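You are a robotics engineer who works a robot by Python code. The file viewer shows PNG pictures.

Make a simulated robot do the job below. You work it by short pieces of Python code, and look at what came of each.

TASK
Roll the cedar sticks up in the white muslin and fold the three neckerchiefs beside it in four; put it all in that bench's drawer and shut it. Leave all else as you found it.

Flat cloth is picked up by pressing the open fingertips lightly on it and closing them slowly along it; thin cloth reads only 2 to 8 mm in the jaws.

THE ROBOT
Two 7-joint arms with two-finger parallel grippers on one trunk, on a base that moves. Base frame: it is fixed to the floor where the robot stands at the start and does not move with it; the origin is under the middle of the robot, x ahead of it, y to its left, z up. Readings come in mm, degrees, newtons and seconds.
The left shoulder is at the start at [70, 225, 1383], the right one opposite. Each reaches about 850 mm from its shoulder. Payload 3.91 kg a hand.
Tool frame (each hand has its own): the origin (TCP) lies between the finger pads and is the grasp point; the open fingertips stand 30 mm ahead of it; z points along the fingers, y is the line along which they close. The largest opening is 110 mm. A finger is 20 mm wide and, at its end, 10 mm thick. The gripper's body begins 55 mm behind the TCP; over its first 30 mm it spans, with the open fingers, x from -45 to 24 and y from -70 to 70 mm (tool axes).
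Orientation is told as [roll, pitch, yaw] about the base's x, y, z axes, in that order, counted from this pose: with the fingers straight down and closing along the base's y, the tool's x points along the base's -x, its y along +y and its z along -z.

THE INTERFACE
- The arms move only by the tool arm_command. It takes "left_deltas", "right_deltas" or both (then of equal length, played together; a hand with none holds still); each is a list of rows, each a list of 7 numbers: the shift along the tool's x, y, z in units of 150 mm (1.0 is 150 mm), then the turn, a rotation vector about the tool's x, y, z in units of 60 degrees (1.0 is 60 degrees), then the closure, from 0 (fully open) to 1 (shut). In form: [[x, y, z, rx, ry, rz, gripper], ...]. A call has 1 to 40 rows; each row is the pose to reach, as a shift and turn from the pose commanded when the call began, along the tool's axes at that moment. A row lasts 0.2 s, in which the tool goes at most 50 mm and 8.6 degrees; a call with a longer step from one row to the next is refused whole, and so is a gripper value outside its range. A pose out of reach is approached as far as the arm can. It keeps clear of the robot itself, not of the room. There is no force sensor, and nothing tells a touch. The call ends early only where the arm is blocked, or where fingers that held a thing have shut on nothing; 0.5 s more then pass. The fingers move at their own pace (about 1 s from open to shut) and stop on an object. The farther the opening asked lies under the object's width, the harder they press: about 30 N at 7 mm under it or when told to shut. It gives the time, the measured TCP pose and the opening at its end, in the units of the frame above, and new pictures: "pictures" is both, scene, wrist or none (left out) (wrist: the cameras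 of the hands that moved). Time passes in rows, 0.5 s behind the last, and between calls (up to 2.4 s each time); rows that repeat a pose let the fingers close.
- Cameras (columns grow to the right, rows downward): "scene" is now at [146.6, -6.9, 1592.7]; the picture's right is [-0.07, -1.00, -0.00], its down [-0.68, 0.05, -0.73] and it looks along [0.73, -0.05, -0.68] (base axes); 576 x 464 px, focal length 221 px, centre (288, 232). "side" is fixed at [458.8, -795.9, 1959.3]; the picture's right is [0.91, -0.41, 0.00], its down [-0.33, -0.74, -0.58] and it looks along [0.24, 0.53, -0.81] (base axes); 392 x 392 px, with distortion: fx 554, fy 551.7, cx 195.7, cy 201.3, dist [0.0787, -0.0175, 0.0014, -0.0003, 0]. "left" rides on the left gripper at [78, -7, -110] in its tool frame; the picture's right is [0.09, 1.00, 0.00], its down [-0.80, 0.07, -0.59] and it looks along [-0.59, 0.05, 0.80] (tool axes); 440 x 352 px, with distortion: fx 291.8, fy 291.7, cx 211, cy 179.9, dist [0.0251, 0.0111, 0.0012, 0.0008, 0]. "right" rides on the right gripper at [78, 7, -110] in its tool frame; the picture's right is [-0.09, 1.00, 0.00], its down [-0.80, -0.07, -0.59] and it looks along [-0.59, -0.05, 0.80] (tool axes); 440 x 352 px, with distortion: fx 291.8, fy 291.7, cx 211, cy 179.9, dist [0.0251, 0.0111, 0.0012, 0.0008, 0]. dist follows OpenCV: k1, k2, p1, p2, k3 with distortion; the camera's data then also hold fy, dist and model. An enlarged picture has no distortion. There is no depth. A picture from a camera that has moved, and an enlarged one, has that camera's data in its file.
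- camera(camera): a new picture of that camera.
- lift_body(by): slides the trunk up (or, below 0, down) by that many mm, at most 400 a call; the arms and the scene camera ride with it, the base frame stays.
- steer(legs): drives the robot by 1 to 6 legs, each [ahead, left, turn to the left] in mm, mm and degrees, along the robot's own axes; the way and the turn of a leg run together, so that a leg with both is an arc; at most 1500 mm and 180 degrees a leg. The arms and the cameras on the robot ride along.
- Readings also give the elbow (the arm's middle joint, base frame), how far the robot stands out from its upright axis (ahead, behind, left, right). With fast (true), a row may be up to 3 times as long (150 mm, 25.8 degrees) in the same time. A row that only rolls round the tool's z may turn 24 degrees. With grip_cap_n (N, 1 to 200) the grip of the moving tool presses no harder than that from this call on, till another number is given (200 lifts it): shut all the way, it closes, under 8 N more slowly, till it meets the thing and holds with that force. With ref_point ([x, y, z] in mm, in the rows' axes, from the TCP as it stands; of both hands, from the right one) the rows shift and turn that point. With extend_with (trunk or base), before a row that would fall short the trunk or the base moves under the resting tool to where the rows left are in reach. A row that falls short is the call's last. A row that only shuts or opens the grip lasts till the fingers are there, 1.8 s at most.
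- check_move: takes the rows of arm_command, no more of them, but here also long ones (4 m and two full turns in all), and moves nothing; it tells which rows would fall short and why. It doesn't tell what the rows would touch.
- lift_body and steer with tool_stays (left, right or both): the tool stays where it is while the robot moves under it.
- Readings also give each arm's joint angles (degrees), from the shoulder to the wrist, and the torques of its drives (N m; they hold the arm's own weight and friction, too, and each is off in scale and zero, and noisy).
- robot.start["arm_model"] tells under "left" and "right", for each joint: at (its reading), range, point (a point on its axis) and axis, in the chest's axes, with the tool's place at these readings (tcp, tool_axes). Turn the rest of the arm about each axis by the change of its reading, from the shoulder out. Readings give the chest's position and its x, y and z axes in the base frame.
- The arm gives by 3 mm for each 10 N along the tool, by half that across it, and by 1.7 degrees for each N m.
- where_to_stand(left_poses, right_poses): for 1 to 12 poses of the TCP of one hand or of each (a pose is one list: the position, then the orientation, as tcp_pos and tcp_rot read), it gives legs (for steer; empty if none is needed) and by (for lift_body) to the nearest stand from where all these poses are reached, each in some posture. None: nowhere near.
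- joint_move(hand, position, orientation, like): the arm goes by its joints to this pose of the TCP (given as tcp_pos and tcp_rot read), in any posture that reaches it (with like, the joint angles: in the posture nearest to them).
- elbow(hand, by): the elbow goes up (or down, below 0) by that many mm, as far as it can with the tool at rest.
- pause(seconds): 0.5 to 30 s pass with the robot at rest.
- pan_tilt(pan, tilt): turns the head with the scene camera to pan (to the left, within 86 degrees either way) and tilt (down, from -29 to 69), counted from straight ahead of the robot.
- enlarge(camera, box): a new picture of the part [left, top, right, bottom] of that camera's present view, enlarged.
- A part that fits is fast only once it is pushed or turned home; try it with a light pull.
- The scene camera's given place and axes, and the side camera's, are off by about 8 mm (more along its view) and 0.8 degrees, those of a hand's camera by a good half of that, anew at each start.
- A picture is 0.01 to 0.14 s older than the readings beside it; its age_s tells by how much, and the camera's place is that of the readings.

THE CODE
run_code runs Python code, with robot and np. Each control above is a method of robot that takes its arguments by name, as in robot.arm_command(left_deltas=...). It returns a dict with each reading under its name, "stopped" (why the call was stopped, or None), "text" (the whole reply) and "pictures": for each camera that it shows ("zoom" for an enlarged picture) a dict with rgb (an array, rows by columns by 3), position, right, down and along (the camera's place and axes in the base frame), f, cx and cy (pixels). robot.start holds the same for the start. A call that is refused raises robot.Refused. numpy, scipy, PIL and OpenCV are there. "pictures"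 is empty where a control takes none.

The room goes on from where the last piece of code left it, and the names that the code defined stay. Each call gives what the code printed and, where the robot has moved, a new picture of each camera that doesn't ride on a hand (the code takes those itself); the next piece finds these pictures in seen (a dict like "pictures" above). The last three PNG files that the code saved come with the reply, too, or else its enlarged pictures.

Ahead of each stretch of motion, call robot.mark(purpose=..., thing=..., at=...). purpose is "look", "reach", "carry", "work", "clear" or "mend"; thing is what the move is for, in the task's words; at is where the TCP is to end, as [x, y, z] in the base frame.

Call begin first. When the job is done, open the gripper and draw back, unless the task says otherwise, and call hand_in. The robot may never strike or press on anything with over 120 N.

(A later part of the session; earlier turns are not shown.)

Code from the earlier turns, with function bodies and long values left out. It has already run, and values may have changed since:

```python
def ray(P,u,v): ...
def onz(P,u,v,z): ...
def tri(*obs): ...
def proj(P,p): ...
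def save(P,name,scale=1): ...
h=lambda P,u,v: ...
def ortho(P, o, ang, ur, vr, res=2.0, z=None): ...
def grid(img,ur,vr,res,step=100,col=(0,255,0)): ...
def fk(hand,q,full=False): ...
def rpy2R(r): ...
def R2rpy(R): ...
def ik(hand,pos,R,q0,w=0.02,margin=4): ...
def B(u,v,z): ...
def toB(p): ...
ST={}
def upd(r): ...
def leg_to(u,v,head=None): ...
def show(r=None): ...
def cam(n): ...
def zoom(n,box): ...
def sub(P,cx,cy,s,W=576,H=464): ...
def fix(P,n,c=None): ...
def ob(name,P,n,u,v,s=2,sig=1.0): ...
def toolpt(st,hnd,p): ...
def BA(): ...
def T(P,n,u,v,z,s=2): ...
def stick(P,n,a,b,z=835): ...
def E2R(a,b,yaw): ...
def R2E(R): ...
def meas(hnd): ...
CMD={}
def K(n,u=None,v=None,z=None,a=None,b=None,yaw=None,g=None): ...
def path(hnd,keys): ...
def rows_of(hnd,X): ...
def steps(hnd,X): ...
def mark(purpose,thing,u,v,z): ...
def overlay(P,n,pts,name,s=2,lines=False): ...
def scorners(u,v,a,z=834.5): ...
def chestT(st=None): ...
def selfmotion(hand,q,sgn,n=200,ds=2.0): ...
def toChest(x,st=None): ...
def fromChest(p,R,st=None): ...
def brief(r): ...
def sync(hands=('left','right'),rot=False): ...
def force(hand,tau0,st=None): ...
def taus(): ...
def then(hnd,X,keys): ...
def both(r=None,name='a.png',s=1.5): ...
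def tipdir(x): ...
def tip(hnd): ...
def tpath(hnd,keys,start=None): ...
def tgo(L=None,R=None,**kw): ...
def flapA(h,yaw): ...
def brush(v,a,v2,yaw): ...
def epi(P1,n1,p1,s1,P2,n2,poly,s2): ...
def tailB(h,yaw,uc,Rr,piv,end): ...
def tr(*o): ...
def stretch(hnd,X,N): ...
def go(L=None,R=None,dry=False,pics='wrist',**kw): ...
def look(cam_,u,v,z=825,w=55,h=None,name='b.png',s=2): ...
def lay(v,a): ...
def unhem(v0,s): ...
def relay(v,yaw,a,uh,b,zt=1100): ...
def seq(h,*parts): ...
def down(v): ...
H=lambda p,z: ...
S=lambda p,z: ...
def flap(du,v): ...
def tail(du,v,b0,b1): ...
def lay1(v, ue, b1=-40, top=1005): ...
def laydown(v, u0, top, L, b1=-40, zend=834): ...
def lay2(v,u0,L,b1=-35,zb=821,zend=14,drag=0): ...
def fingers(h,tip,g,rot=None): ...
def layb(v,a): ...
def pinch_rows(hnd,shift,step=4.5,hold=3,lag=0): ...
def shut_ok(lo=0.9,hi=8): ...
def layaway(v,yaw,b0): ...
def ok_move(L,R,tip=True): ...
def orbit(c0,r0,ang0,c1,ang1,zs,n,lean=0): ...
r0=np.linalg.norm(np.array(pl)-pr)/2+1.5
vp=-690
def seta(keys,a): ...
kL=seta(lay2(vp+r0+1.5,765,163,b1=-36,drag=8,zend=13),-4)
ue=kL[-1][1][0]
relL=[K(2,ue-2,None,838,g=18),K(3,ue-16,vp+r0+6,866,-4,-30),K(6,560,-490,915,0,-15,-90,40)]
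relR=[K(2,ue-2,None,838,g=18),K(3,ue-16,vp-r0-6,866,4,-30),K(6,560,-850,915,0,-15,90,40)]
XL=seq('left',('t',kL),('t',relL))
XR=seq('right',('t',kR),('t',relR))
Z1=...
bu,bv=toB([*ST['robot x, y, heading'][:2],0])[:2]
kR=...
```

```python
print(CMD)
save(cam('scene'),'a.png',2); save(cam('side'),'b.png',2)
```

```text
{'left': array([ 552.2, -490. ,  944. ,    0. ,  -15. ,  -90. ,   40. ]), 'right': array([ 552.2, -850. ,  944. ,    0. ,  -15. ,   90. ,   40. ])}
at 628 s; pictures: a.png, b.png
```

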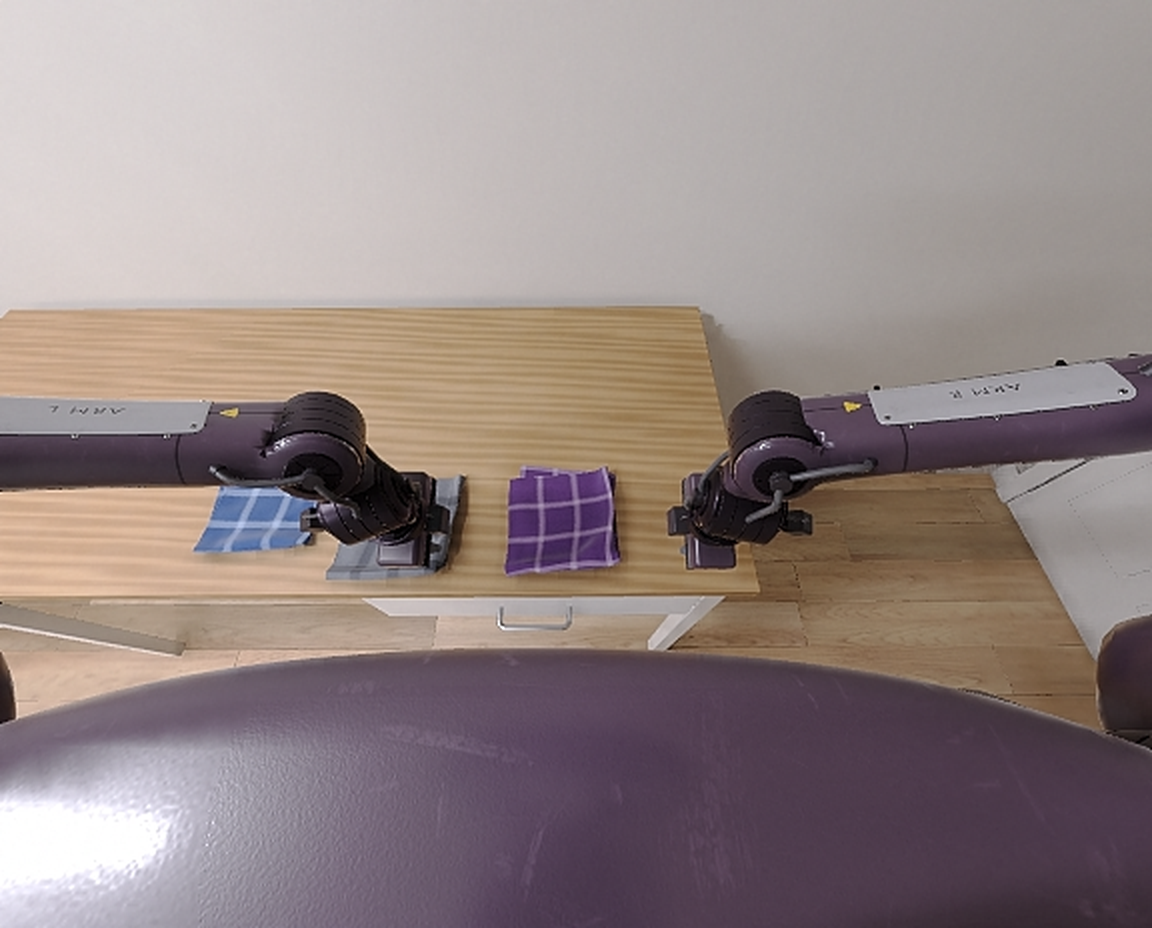

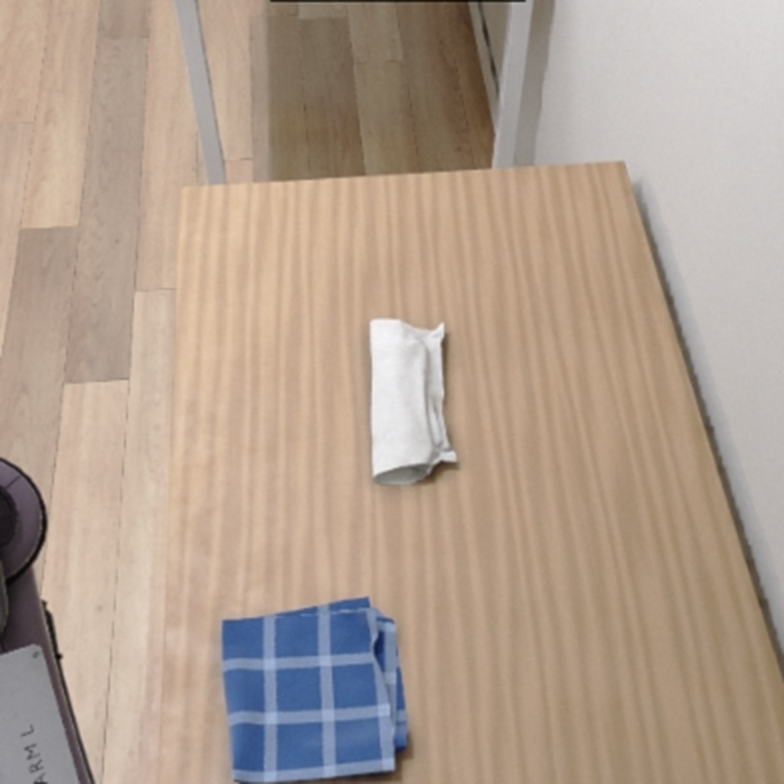

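```python
mark('reach','drawer handle',425,-618,775)
r=upd(robot.steer(legs=[leg_to(-70,-420)])); sync(rot=True); show()
print(CMD)
save(r['pictures']['scene'],'a.png',2)
```

```text
left [ 290.9 -219.2  944.1] [ 15.1   0.1 -89.9] open 38.6 q [  90.   56. -119.  130.  -60.  -33.   67.] elb [ 182.   46. 1313.]
right [ 290.  -578.6  944.5] [-15.3   0.   89.8] open 40.9 q [  90.   46. -120.  129.  -63.  -33.   78.] elb [ 222. -846. 1316.]
t 631.2 base [ -68.3 -418.5] -19.7 chest z 1324.0 stopped None
{'left': array([ 290.9, -219.2,  944.1,    0.1,  -15.1,  -89.9,   40. ]), 'right': array([ 290. , -578.6,  944.5,   -0.1,  -15.3,   89.8,   40. ])}
at 631 s; pictures: scene, side, a.png
```

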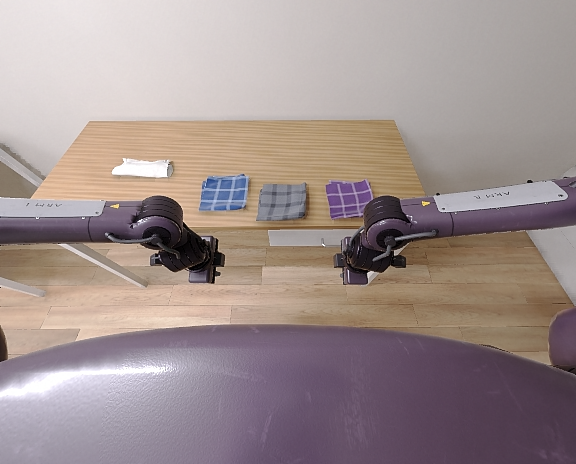

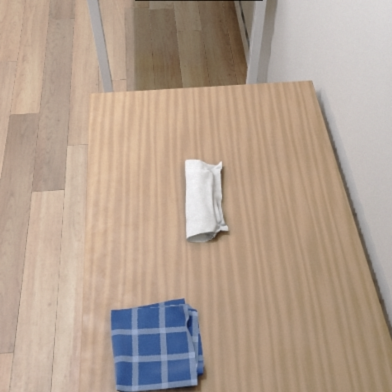

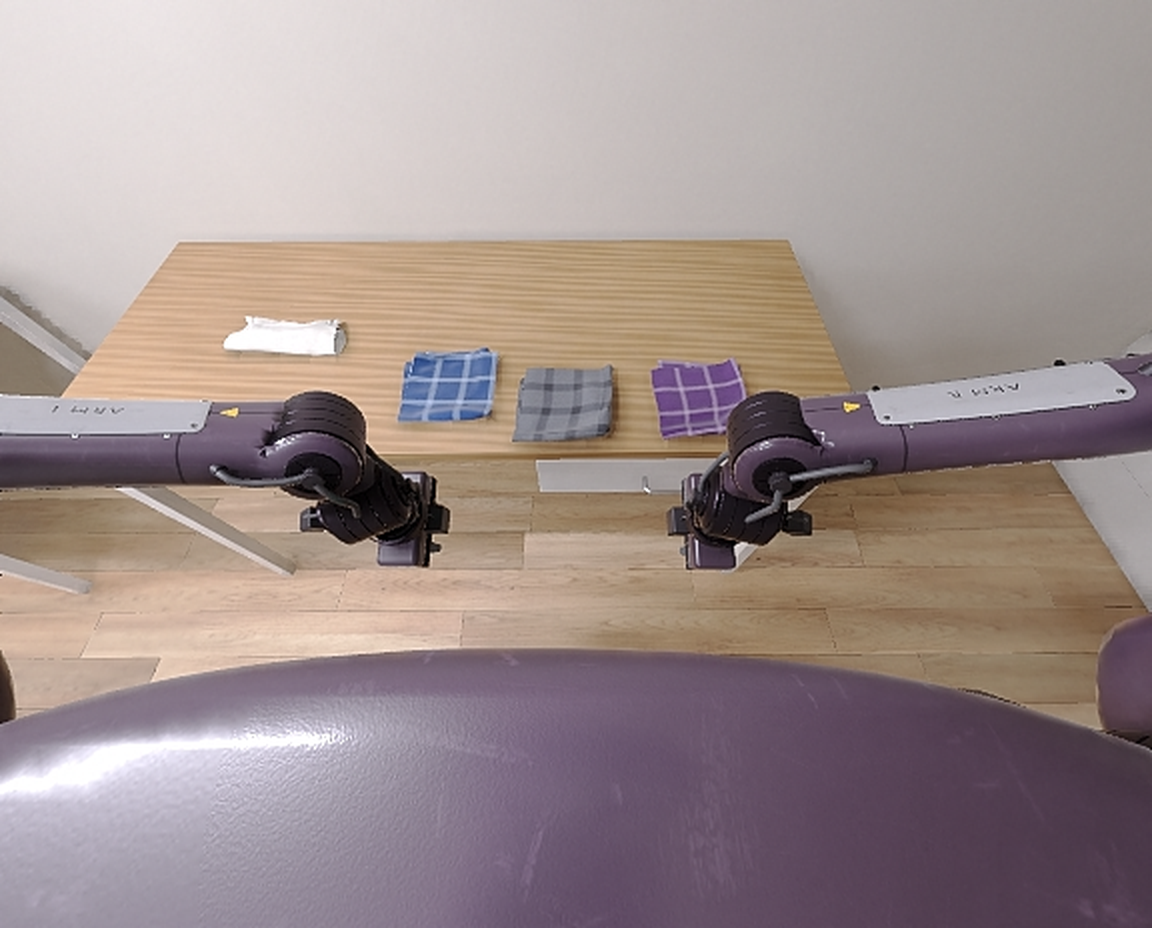

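```python
R=[K(4,375,-606,815,0,-34,90,30),K(3,438,-618,749,0,-45,90,28)]
if ok_move(None,R):
    r=tgo(None,R)
    P=r['pictures']['right']
    pts=[(465,v,722) for v in(-558,-588,-618,-648,-678)]+[(497,-558,722),(497,-678,722),(497,-618,661),(498,-618,820)]
    overlay(P,'right',pts,'a.png',2)
    Pa=P
    Pb=look('scene',465,-618,722,w=50,name='b.png')
    overlay(Pb,'scene',pts,'b.png',2)
```

```text
right at [ 416.9 -617.9  770.4   -0.1  -45.1   90. ] err [ 0.1  0.1  0.2 -0.1 -0.1  0. ] open 29.0 q [  58   40 -126   88   17  -46   15]
at 633 s; pictures: scene, side, a.png, b.png
```

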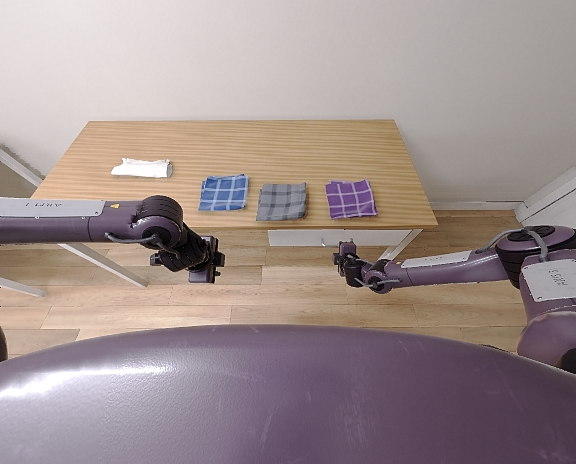

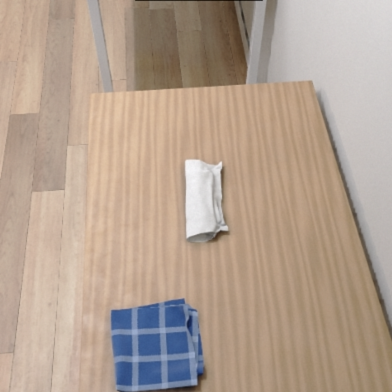

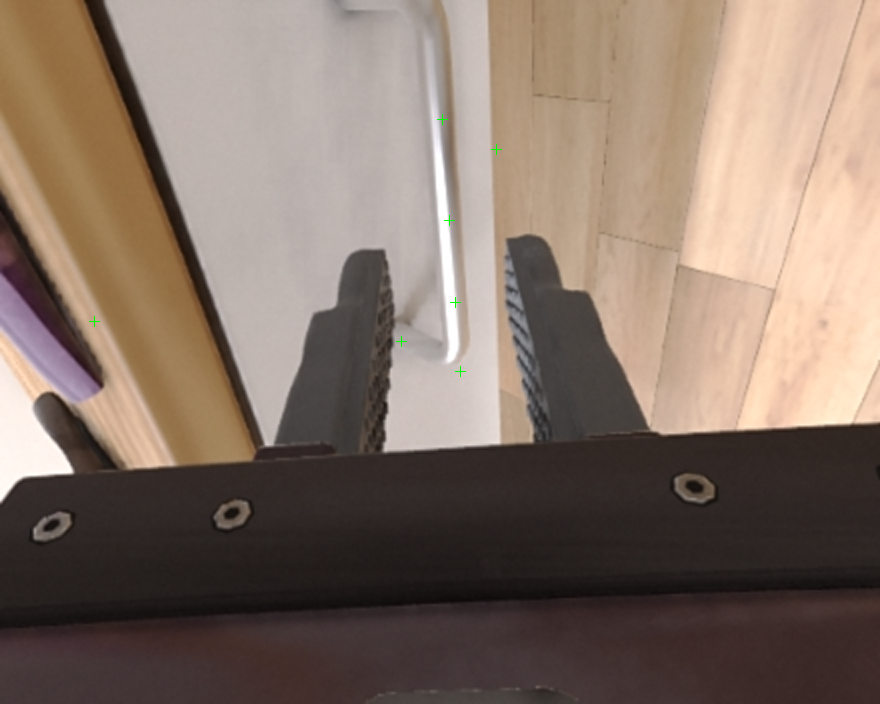

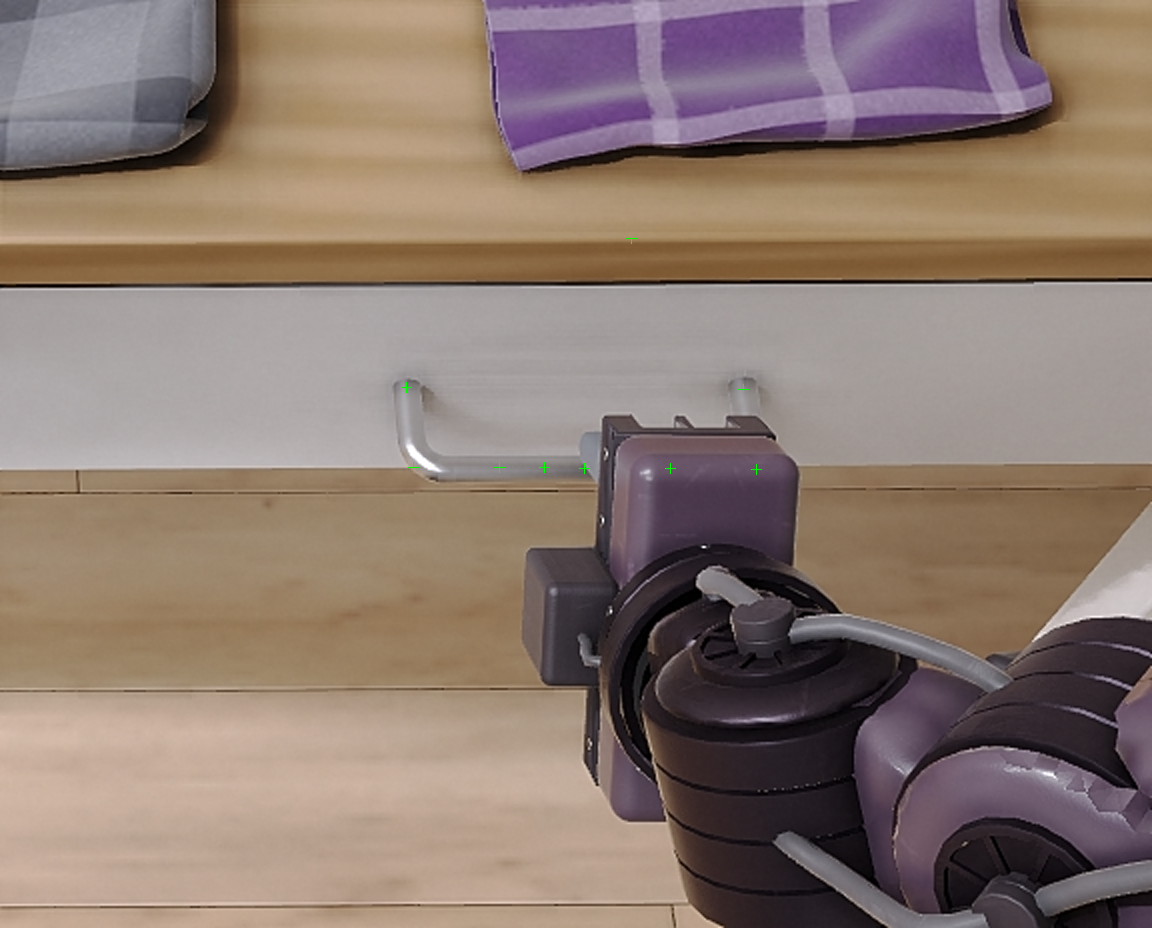

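```python
mark('reach','drawer handle',455,-618,732)
R=[K(3,476,-618,711,0,-45,90,24)]
if ok_move(None,R):
    X=tpath('right',R); e=X[-1].copy(); e[6]=0
    r=go(None,np.vstack([X,e,e]))
    t0=taus()
    print(ST['right_opening'])
    save(r['pictures']['right'],'a.png',2)
    if 7<ST['right_opening']<16:
        mark('work','drawer',415,-618,732)
        r=tgo(None,[K(4,436,-618,711)])
        print(force('right',t0['right']))
        save(r['pictures']['right'],'b.png',2)
```

```text
right at [ 454.4 -618.1  731.4   -0.1  -44.9   90.4] err [-0.4 -0.1 -0.8 -0.1  0.1  0.4] open 9.6 q [  53   33 -123   73   13  -39   19]
9.6
right at [ 417.7 -618.5  731.3    0.   -45.1   90.6] err [ 2.9 -0.5 -0.9  0.  -0.1  0.6] open 9.6 q [  52   36 -126   79   19  -43   15]
[ 5.6  0.9 -1.8]
at 637 s; pictures: scene, side, a.png, b.png
```

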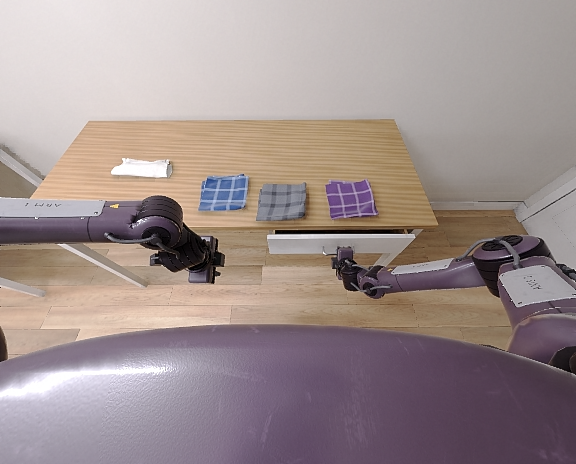

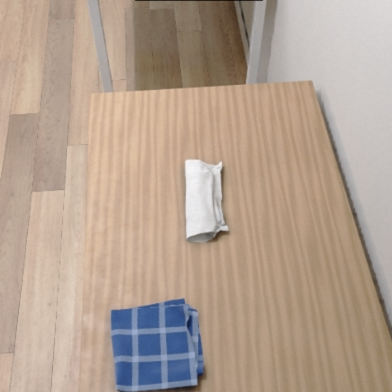

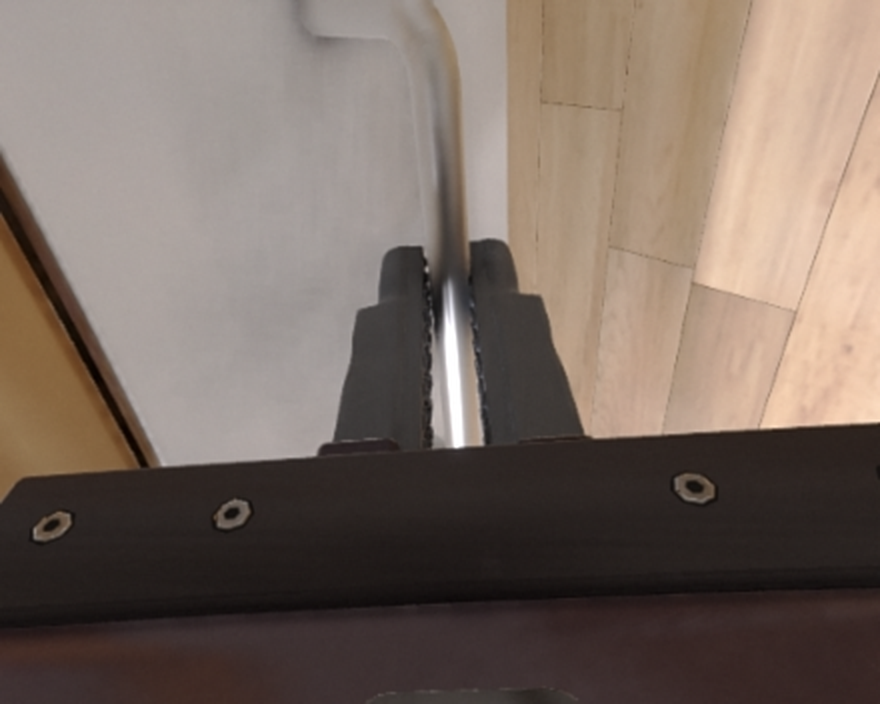

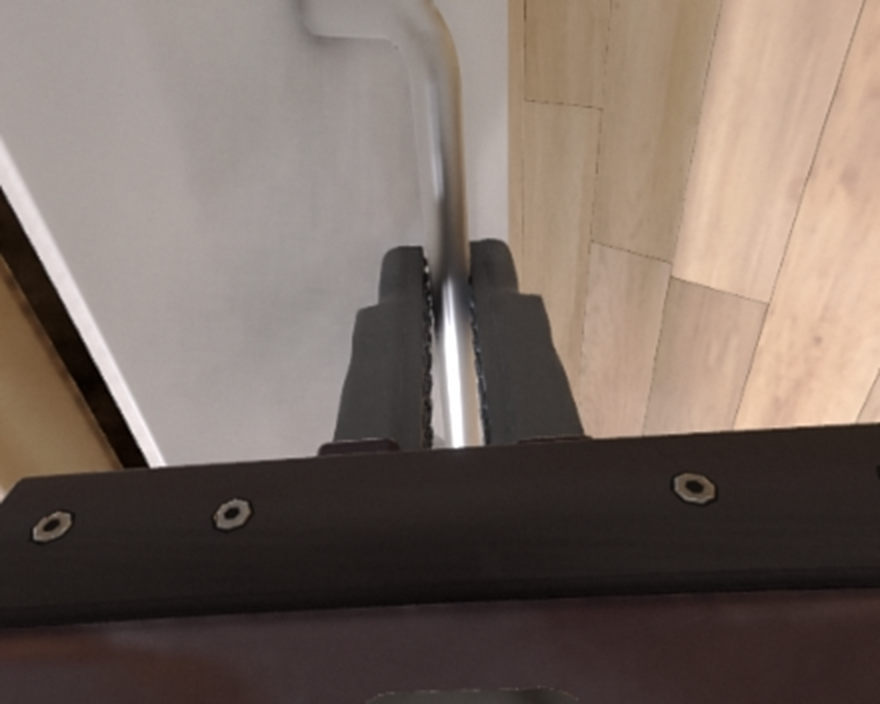

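```python
mark('work','drawer',215,-618,732)
R=[K(10,236,-618,711)]
if ok_move(None,R):
    r=tgo(None,R)
    print(force('right',t0['right']))
    save(r['pictures']['right'],'a.png',2)
    Pb=look('scene',380,-618,722,w=110,name='b.png')
```

```text
right at [ 218.  -621.   731.4   -0.4  -45.1   90.3] err [ 3.2 -3.  -0.8 -0.4 -0.1  0.3] open 9.6 q [  26   43 -122   92   62  -44  -23]
[ 17.3  -0.3 -11. ]
at 639 s; pictures: scene, side, a.png, b.png
```

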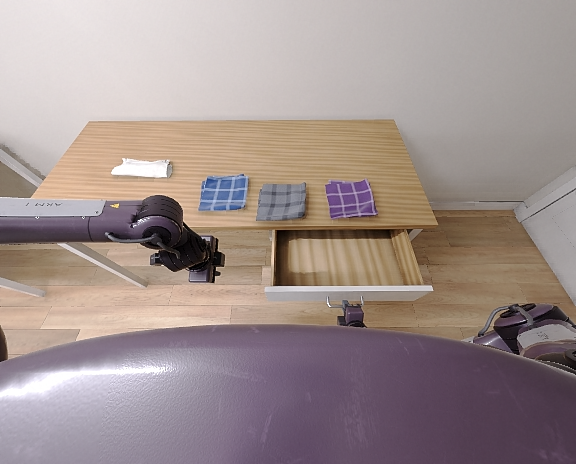

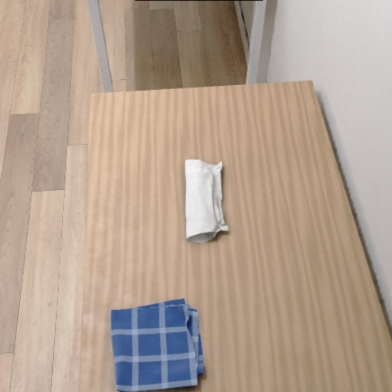

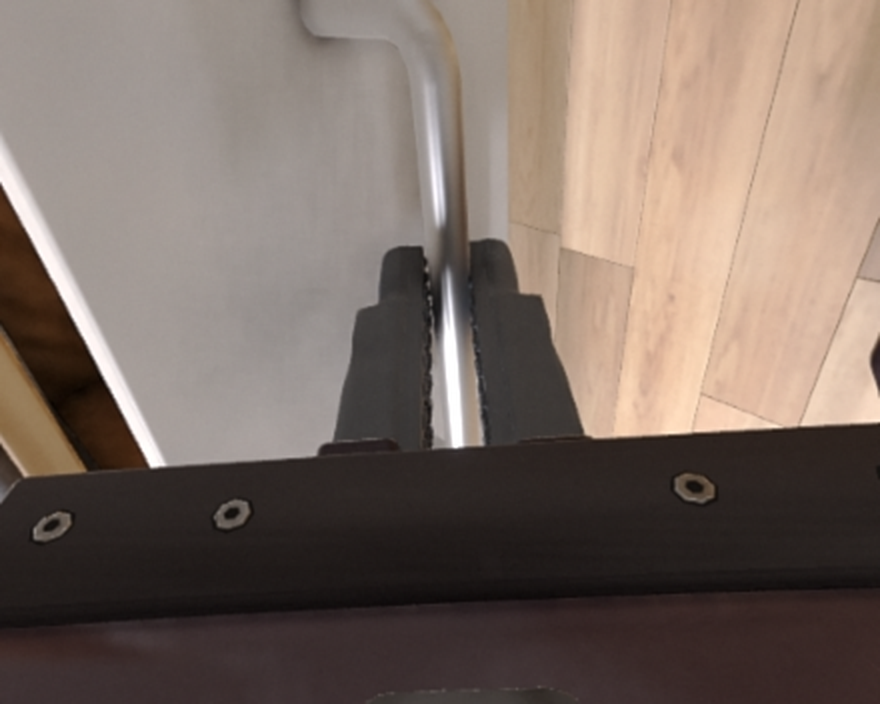

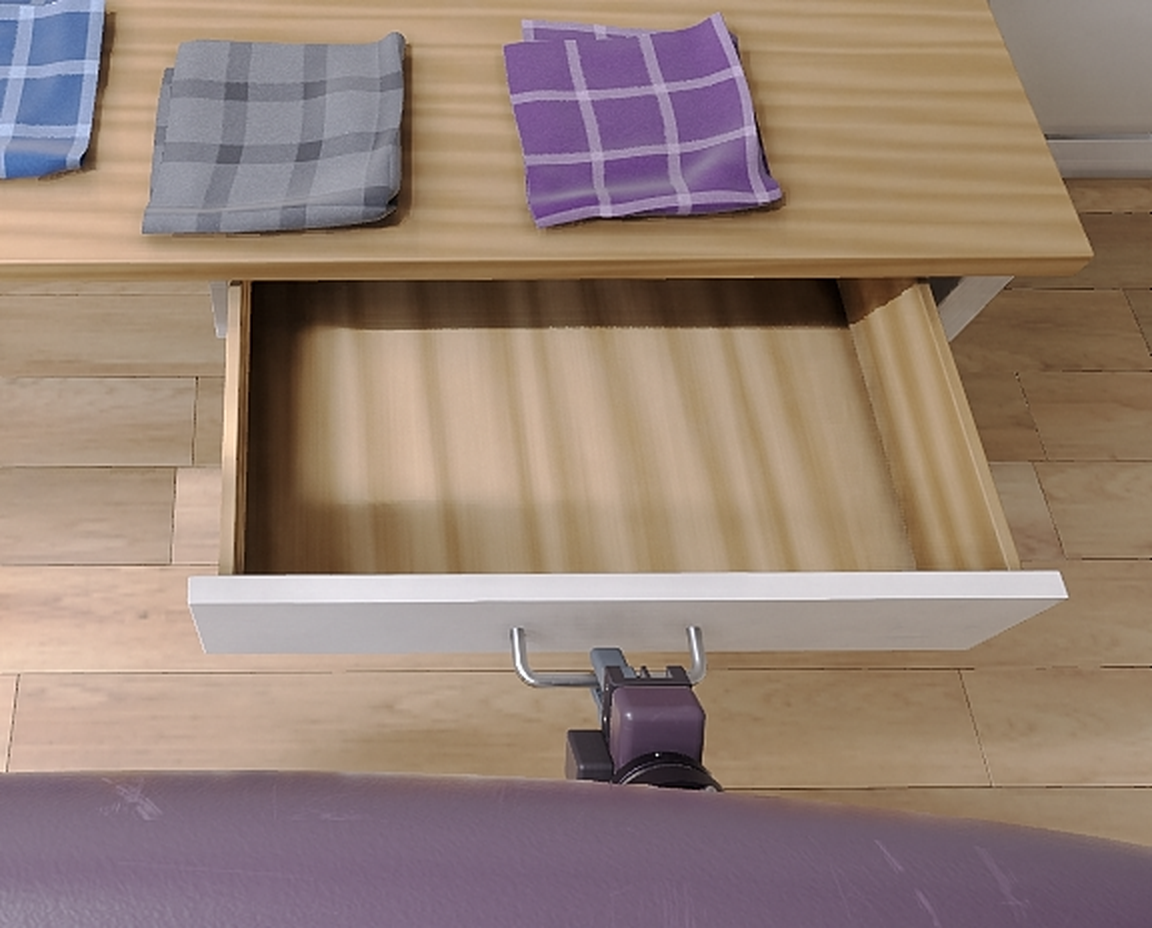

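```python
for px,py,z in [(189,604,785),(1068,598,785),(189,577,785),(1060,572,785),(245,575,775),(1006,570,775),(241,283,775),(917,280,775),(838,280,672),(916,570,672),(253,283,672),(249,575,672)]:
    print(px,py,z,T(Pb,'scene',px,py,z))
mark('work','drawer',95,-623,732)
for u,n in [(186,3),(166,2),(146,2),(126,2),(108,2)]:
    v=-618-(476-u)*0.0135
    R=[K(n,u,v,710.5)]
    if not ok_move(None,R): break
    r=tgo(None,R)
    e=meas('right')-CMD['right'][:6]
    print('travel',454.4-meas('right')[0],'err',e[0],force('right',t0['right']))
    if e[0]>6 or r['stopped'] or ST['right_opening']<7: break
save(r['pictures']['right'],'a.png',2)
Pb=look('scene',380,-618,722,w=120,name='b.png')
```

```text
189 604 785 [ 259.6 -343.8  785. ]
1068 598 785 [ 267.2 -900.8  785. ]
189 577 785 [ 277.  -342.7  785. ]
1060 572 785 [ 284.  -901.2  785. ]
245 575 775 [ 281.6 -378.   775. ]
1006 570 775 [ 288.2 -873.2  775. ]
241 283 775 [ 504.2 -366.8  775. ]
917 280 775 [ 509.7 -873.6  775. ]
838 280 672 [ 573. -869.  672.]
916 570 672 [ 320.5 -869.3  672. ]
253 283 672 [ 567.1 -369.   672. ]
249 575 672 [ 313.4 -374.4  672. ]
right at [ 166.4 -621.6  731.4   -0.4  -45.2   90.3] err [ 1.7  0.3 -0.3 -0.4 -0.2  0.3] open 9.6 q [  16   43 -120   92   70  -40  -30]
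travel 287.9605592508002 err 1.6526441847962303 [ 18.9   4.2 -15. ]
right at [ 146.9 -621.8  731.4   -0.3  -45.2   90.3] err [ 2.1  0.4 -0.3 -0.3 -0.2  0.3] open 9.6 q [  12   44 -116   92   72  -38  -33]
travel 307.5024100491782 err 2.1107933864182087 [ 20.4   5.2 -16.1]
right at [ 126.8 -622.   731.4   -0.2  -45.2   90.4] err [ 2.   0.4 -0.3 -0.2 -0.2  0.4] open 9.6 q [   6   44 -113   91   73  -35  -35]
travel 327.58234296494913 err 2.0308604706472835 [ 21.8   5.6 -18.6]
right at [ 107.2 -622.3  731.3   -0.1  -45.2   90.4] err [ 2.4  0.4 -0.4 -0.1 -0.2  0.4] open 9.6 q [   2   44 -110   90   75  -32  -37]
travel 347.2184579124364 err 2.3947455231599974 [ 22.    5.3 -18.6]
right at [  89.4 -622.6  731.4   -0.1  -45.2   90.4] err [ 2.7  0.4 -0.3 -0.1 -0.2  0.4] open 9.6 q [  -3   43 -107   90   75  -29  -39]
travel 364.95753406041746 err 2.655669375178931 [ 22.9   6.1 -21.4]
at 643 s; pictures: scene, side, a.png, b.png
```

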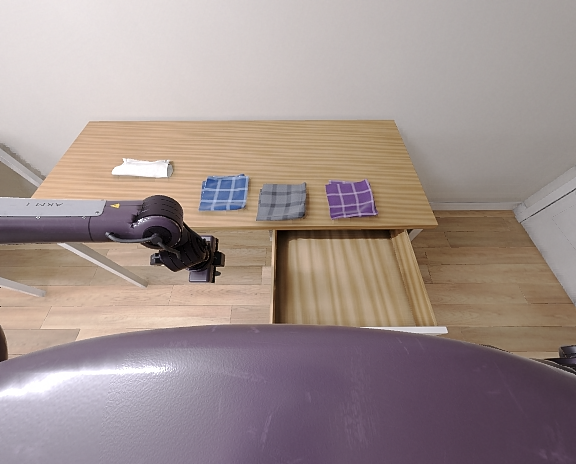

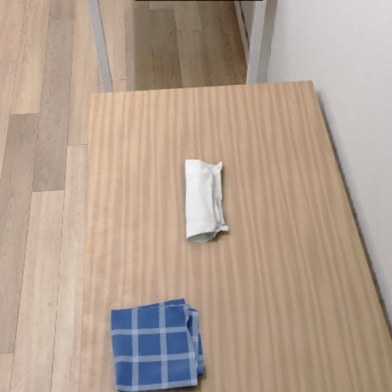

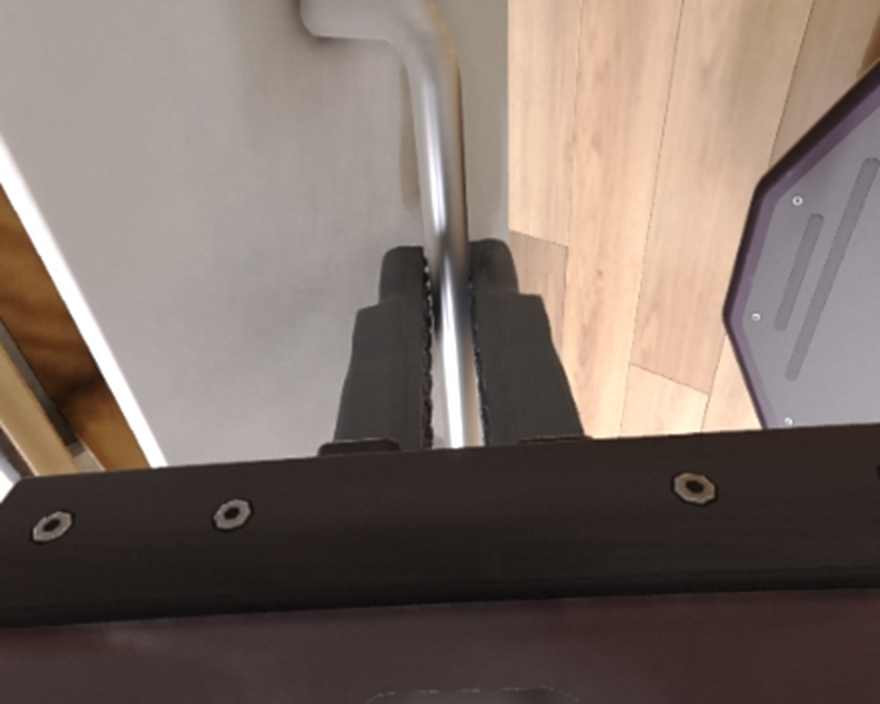

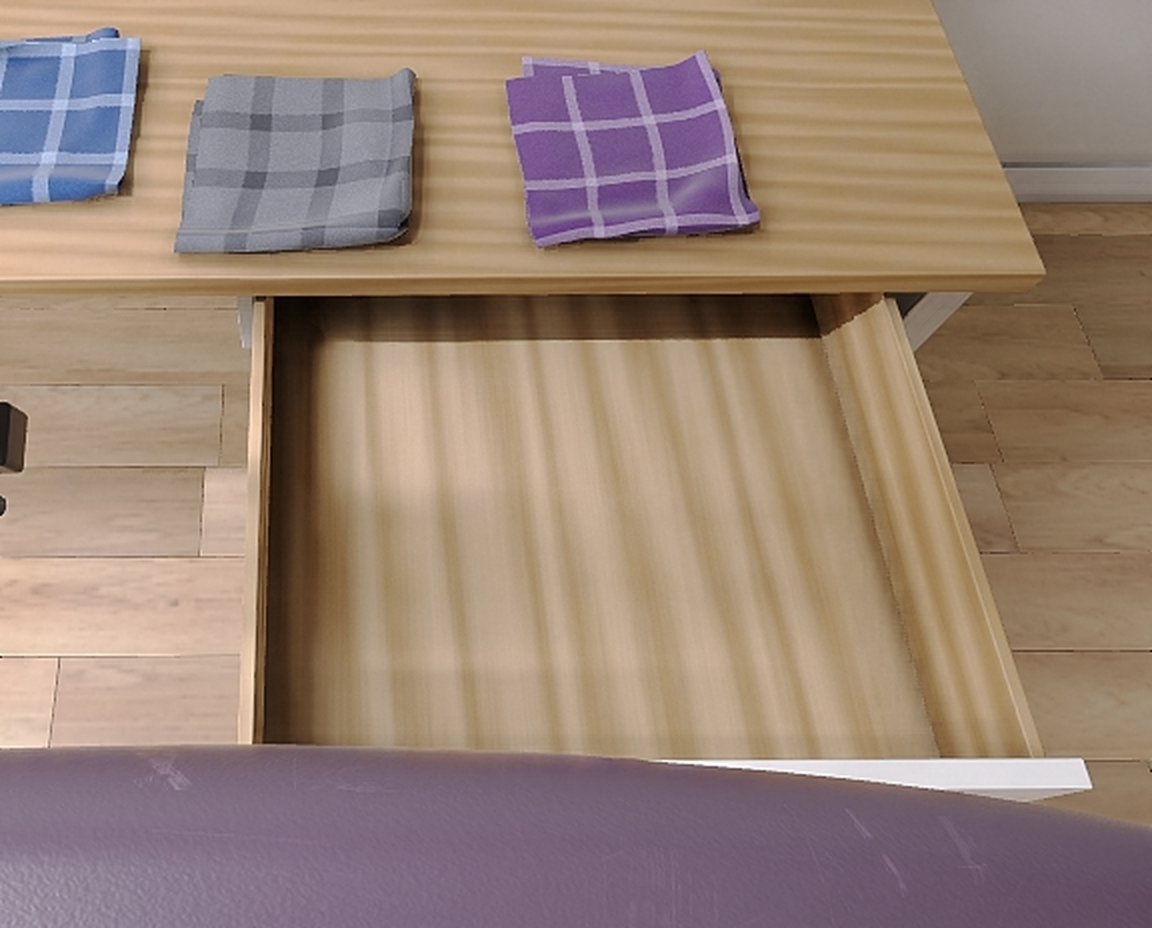

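```python
mark('work','drawer',54,-623.5,732)
for u,n in [(90,2),(73,2)]:
    v=-618-(476-u)*0.0128
    R=[K(n,u,v,710.5)]
    if not ok_move(None,R): break
    r=tgo(None,R)
    e=meas('right')-CMD['right'][:6]
    print('travel',454.4-meas('right')[0],'err',e[0],force('right',t0['right']))
    if e[0]>6 or r['stopped'] or ST['right_opening']<7: break
save(r['pictures']['right'],'a.png',2)
Pb=look('scene',380,-618,722,w=120,name='b.png')
show(); print(r['text'])
```

```text
right at [  74.  -622.8  731.4   -0.1  -45.4   90.4] err [ 5.3  0.1 -0.3 -0.1 -0.4  0.4] open 9.9 q [  -7   43 -104   89   76  -26  -40]
travel 380.35575344060874 err 5.257449994987638 [ 26.9   4.3 -21.5]
right at [  72.1 -623.   732.6   -0.4  -46.8   90.1] err [20.3  0.2  0.9 -0.4 -1.8  0.1] open 9.9 q [ -11   42 -100   88   76  -22  -41]
travel 382.3136757033008 err 20.299527732295587 [ 42.7   4.1 -16.9]
left [ 292.7 -218.8  943.3] [ 15.    0.1 -89.8] open 38.6 q [  90.   56. -119.  130.  -60.  -33.   67.] elb [ 183.   48. 1313.]
right [  72.1 -623.   732.6] [-46.8   0.5  90.1] open 9.9 q [ -11.   42. -100.   88.   76.  -22.  -41.] elb [ -48. -830. 1094.]
t 644.3 base [ -67.8 -418.4] -19.7 chest z 1324.2 stopped None
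time: 644.3
left_tcp_pos: [202.9, -304.0, 943.3]
left_tcp_rot: [15.0, 0.1, -109.3]
left_opening: 38.6
left_joint angles: [89.5, 56.3, -119.2, 129.9, -60.5, -33.0, 67.1]
left_joint torques: [8.36, 1.32, 5.14, 3.15, 0.21, -0.41, 0.02]
left_elbow: [188.0, -16.0, 1313.0]
right_tcp_pos: [-140.0, -611.3, 732.6]
right_tcp_rot: [-46.8, 0.5, 70.6]
right_opening: 9.9
right_joint angles: [-11.3, 42.2, -99.6, 87.7, 76.4, -22.5, -41.3]
right_joint torques: [-14.24, 5.04, -8.67, 2.97, -1.73, -1.9, 0.47]
right_elbow: [-322.0, -767.0, 1094.0]
right joints allow a turn about the tool's z of: [270.0, -130.0]
trunk travel left (down, up): [-819.0, 121.0]
robot x, y, heading: [-203.6, -371.8, -19.7]
stands out: [400.0, 260.0, 540.0, 480.0]
chest position: [-196.5, -373.3, 1324.2]
chest axes: [[0.9428, -0.3332, -0.0058], [0.3332, 0.9429, -0.0005], [0.0057, -0.0015, 1.0]]
head pan, tilt: [0.0, 57.9]
at 644 s; pictures: scene, side, a.png, b.png
```

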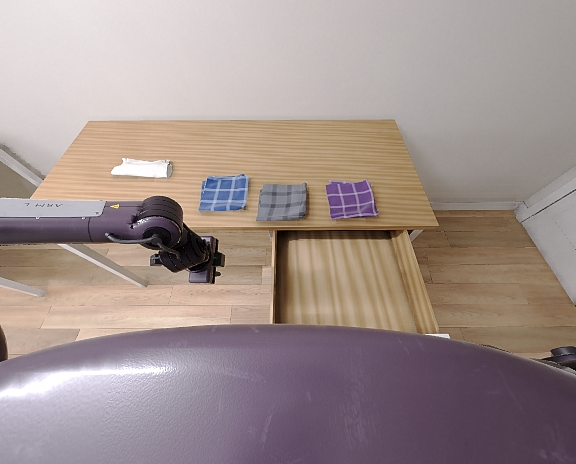

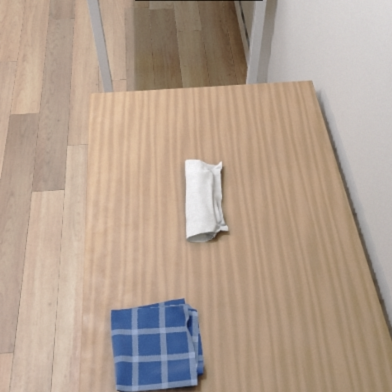

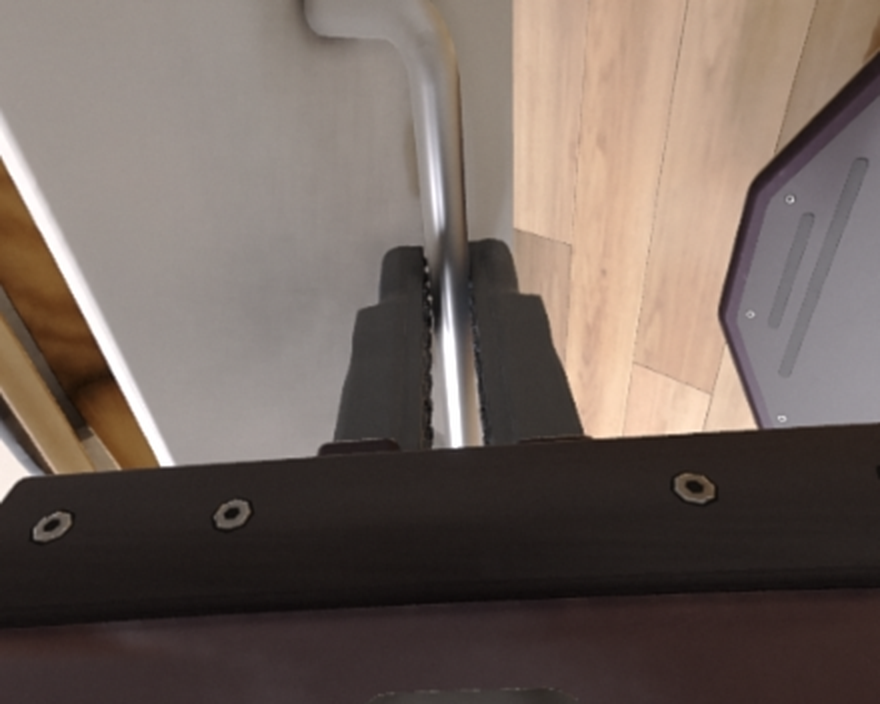

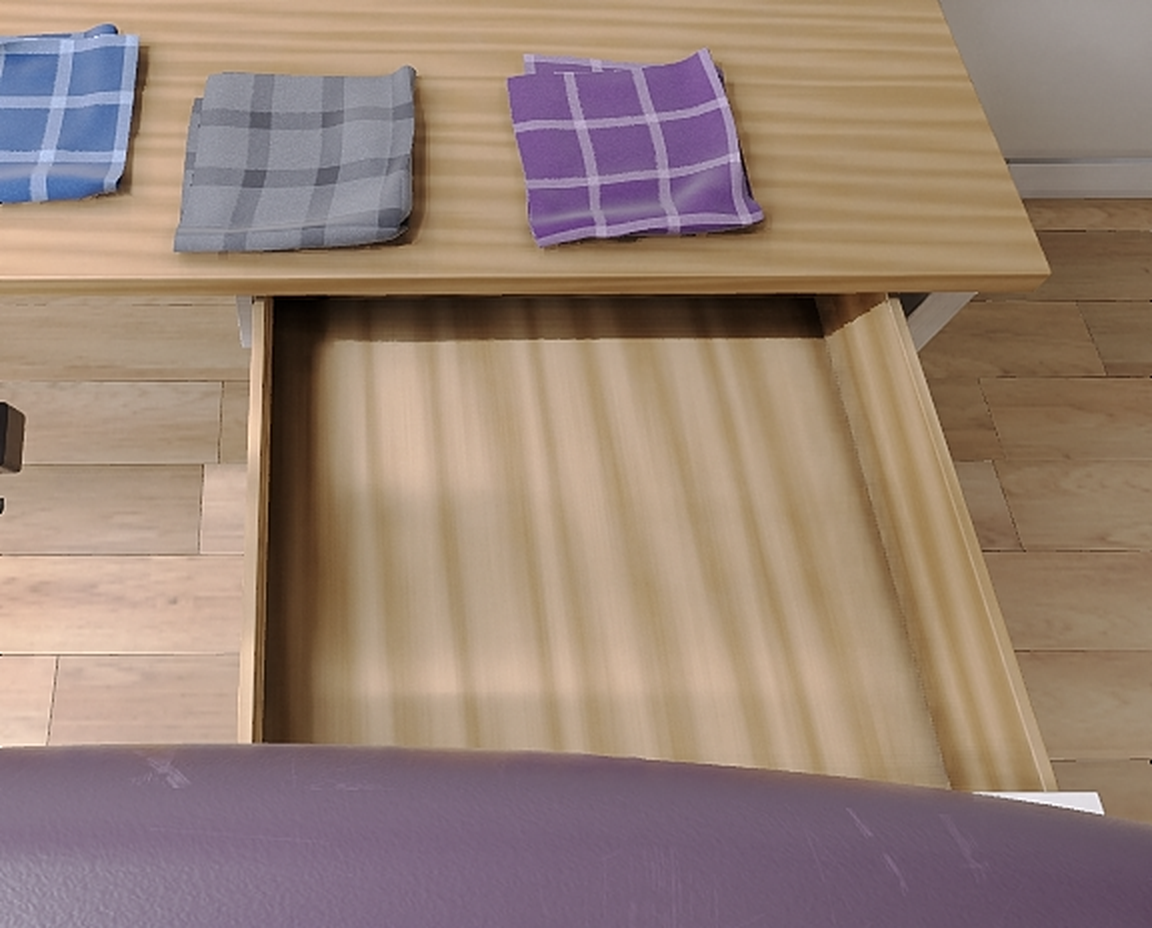

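```python
print(CMD)
R1=[K(2,95.5,-622.8,710.5),K(1,95.5,-622.8,710.5,g=0)]
R=[K(2,95.5,-622.8,710.5,g=0),K(3,95.5,-622.8,710.5,g=26),K(2,76,-623,731,0,-44,90,26),K(3,80,-622,812,0,-36,90,30),K(4,210,-580,915,0,-20,89,42),K(7,545,-456,975,-4,0,86,53)]
L=[K(11,299,-219,915,0,-15,-90,40),K(3,360,-240,935,1,-11,-91,44),K(7,537,-326,975,4,0,-94,53)]
print(ok_move(L,R))
print(E2R(4,0,-94)[:,2],E2R(-4,0,86)[:,2])
```

```text
{'left': array([ 290.9, -219.2,  944.1,    0.1,  -15.1,  -89.9,   40. ]), 'right': array([  51.8, -623.2,  731.7,    0. ,  -45. ,   90. ,    0. ])}
stretched to 32
32 rows {'left': (np.float64(25.9), np.float64(1.5)), 'right': (np.float64(46.8), np.float64(2.9))}
right hand would fall short: row 22 (row 22: the arm would meet the robot's body; short by 21.0 mm and 1.0 degrees; another posture of the arm reaches the last pose; with extend_with the robot looks for a place from which the rows are in reach)

False
[ 0.   0.1 -1. ] [-0.  -0.1 -1. ]
at 644 s; pictures: scene, side
```

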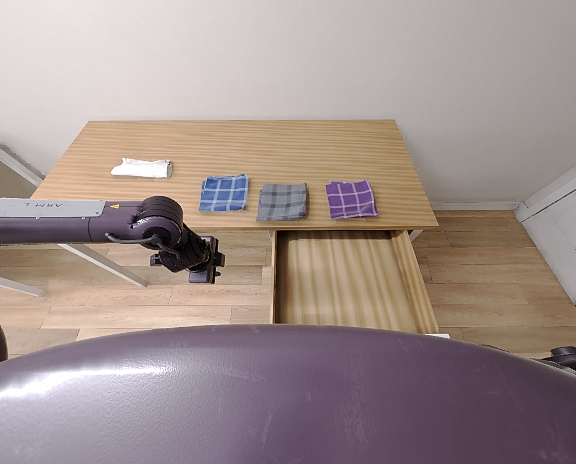

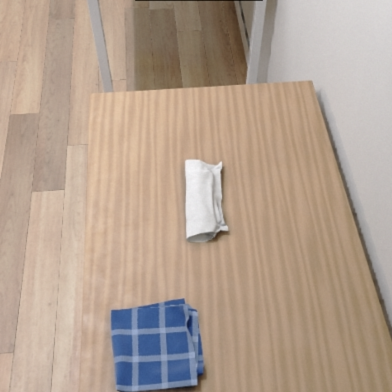

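```python
R=[K(2,95.5,-622.8,710.5,g=0),K(3,95.5,-622.8,710.5,g=26),K(2,76,-623,731,0,-44,90,26),K(3,82,-630,810,0,-36,90,30),K(5,270,-625,850,0,-20,89,42),K(8,545,-456,975,4,0,86,53)]
L=[K(11,299,-219,915,0,-15,-90,40),K(4,360,-240,935,-1,-11,-91,44),K(8,537,-326,975,-4,0,-94,53)]
print(ok_move(L,R))
```

```text
True
at 644 s; pictures: scene, side
```

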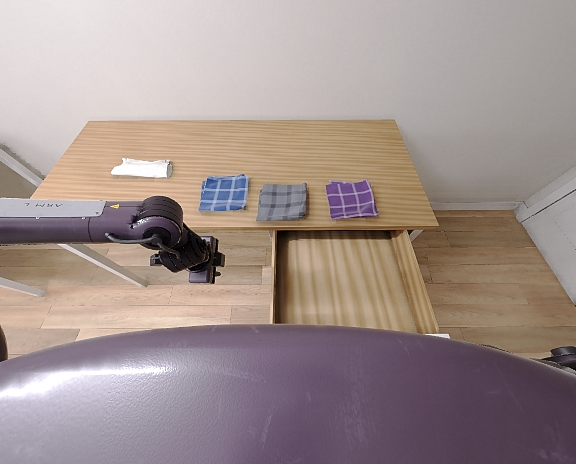

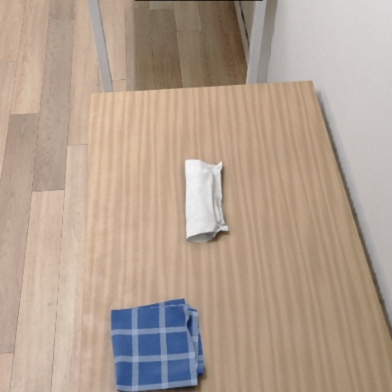

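```python
XR=tpath('right',R); XL=tpath('left',L)
mark('clear','drawer handle',55,-623,753)
r=go(None,XR[:7])
print(ST['right_opening'])
save(r['pictures']['right'],'c.png',1.5)
if ST['right_opening']>20:
    mark('reach','gray neckerchief',541,-391,905)
    if ok_move(XL[7:],XR[7:],tip=False):
        r=go(XL[7:],XR[7:])
        if not r.get('short'):
            upd(robot.lift_body(by=-100)); sync(); show()
            Q={h:cam(h) for h in('left','right')}
            both({'pictures':Q},'a.png',2)
```

```text
right at [  55.2 -623.3  751.8    0.4  -44.1   90.3] err [ 0.1 -0.3 -0.8  0.4 -0.1  0.3] open 25.7 q [-18  46 -93  96  73 -20 -46]
25.7
stretched to 20
left at [ 536.8 -324.1 1005.2   -3.8   -0.1  -93.8] err [-0.2 -0.2  0.3  0.2 -0.1  0.2] open 51.5 q [  94   13 -110   58  -72   15   43]
right at [ 544.8 -458.7 1004.9    3.9   -0.2   86.2] err [-0.2 -0.6 -0.  -0.1 -0.2  0.2] open 51.8 q [  89    2 -101   44  -78   10   46]
left [ 536.5 -323.9  906.3] [  0.5  -3.8 -93.9] open 51.5 q [  94.   12. -111.   58.  -72.   16.   44.] elb [ 298. -146. 1240.]
right [ 544.9 -458.8  905.7] [ 0.1 -3.9 86.2] open 51.8 q [  89.    2. -101.   43.  -78.   10.   46.] elb [ 302. -636. 1214.]
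t 654.2 base [ -68.3 -418.5] -19.7 chest z 1224.4 stopped None
at 654 s; pictures: scene, side, c.png, a.png
```

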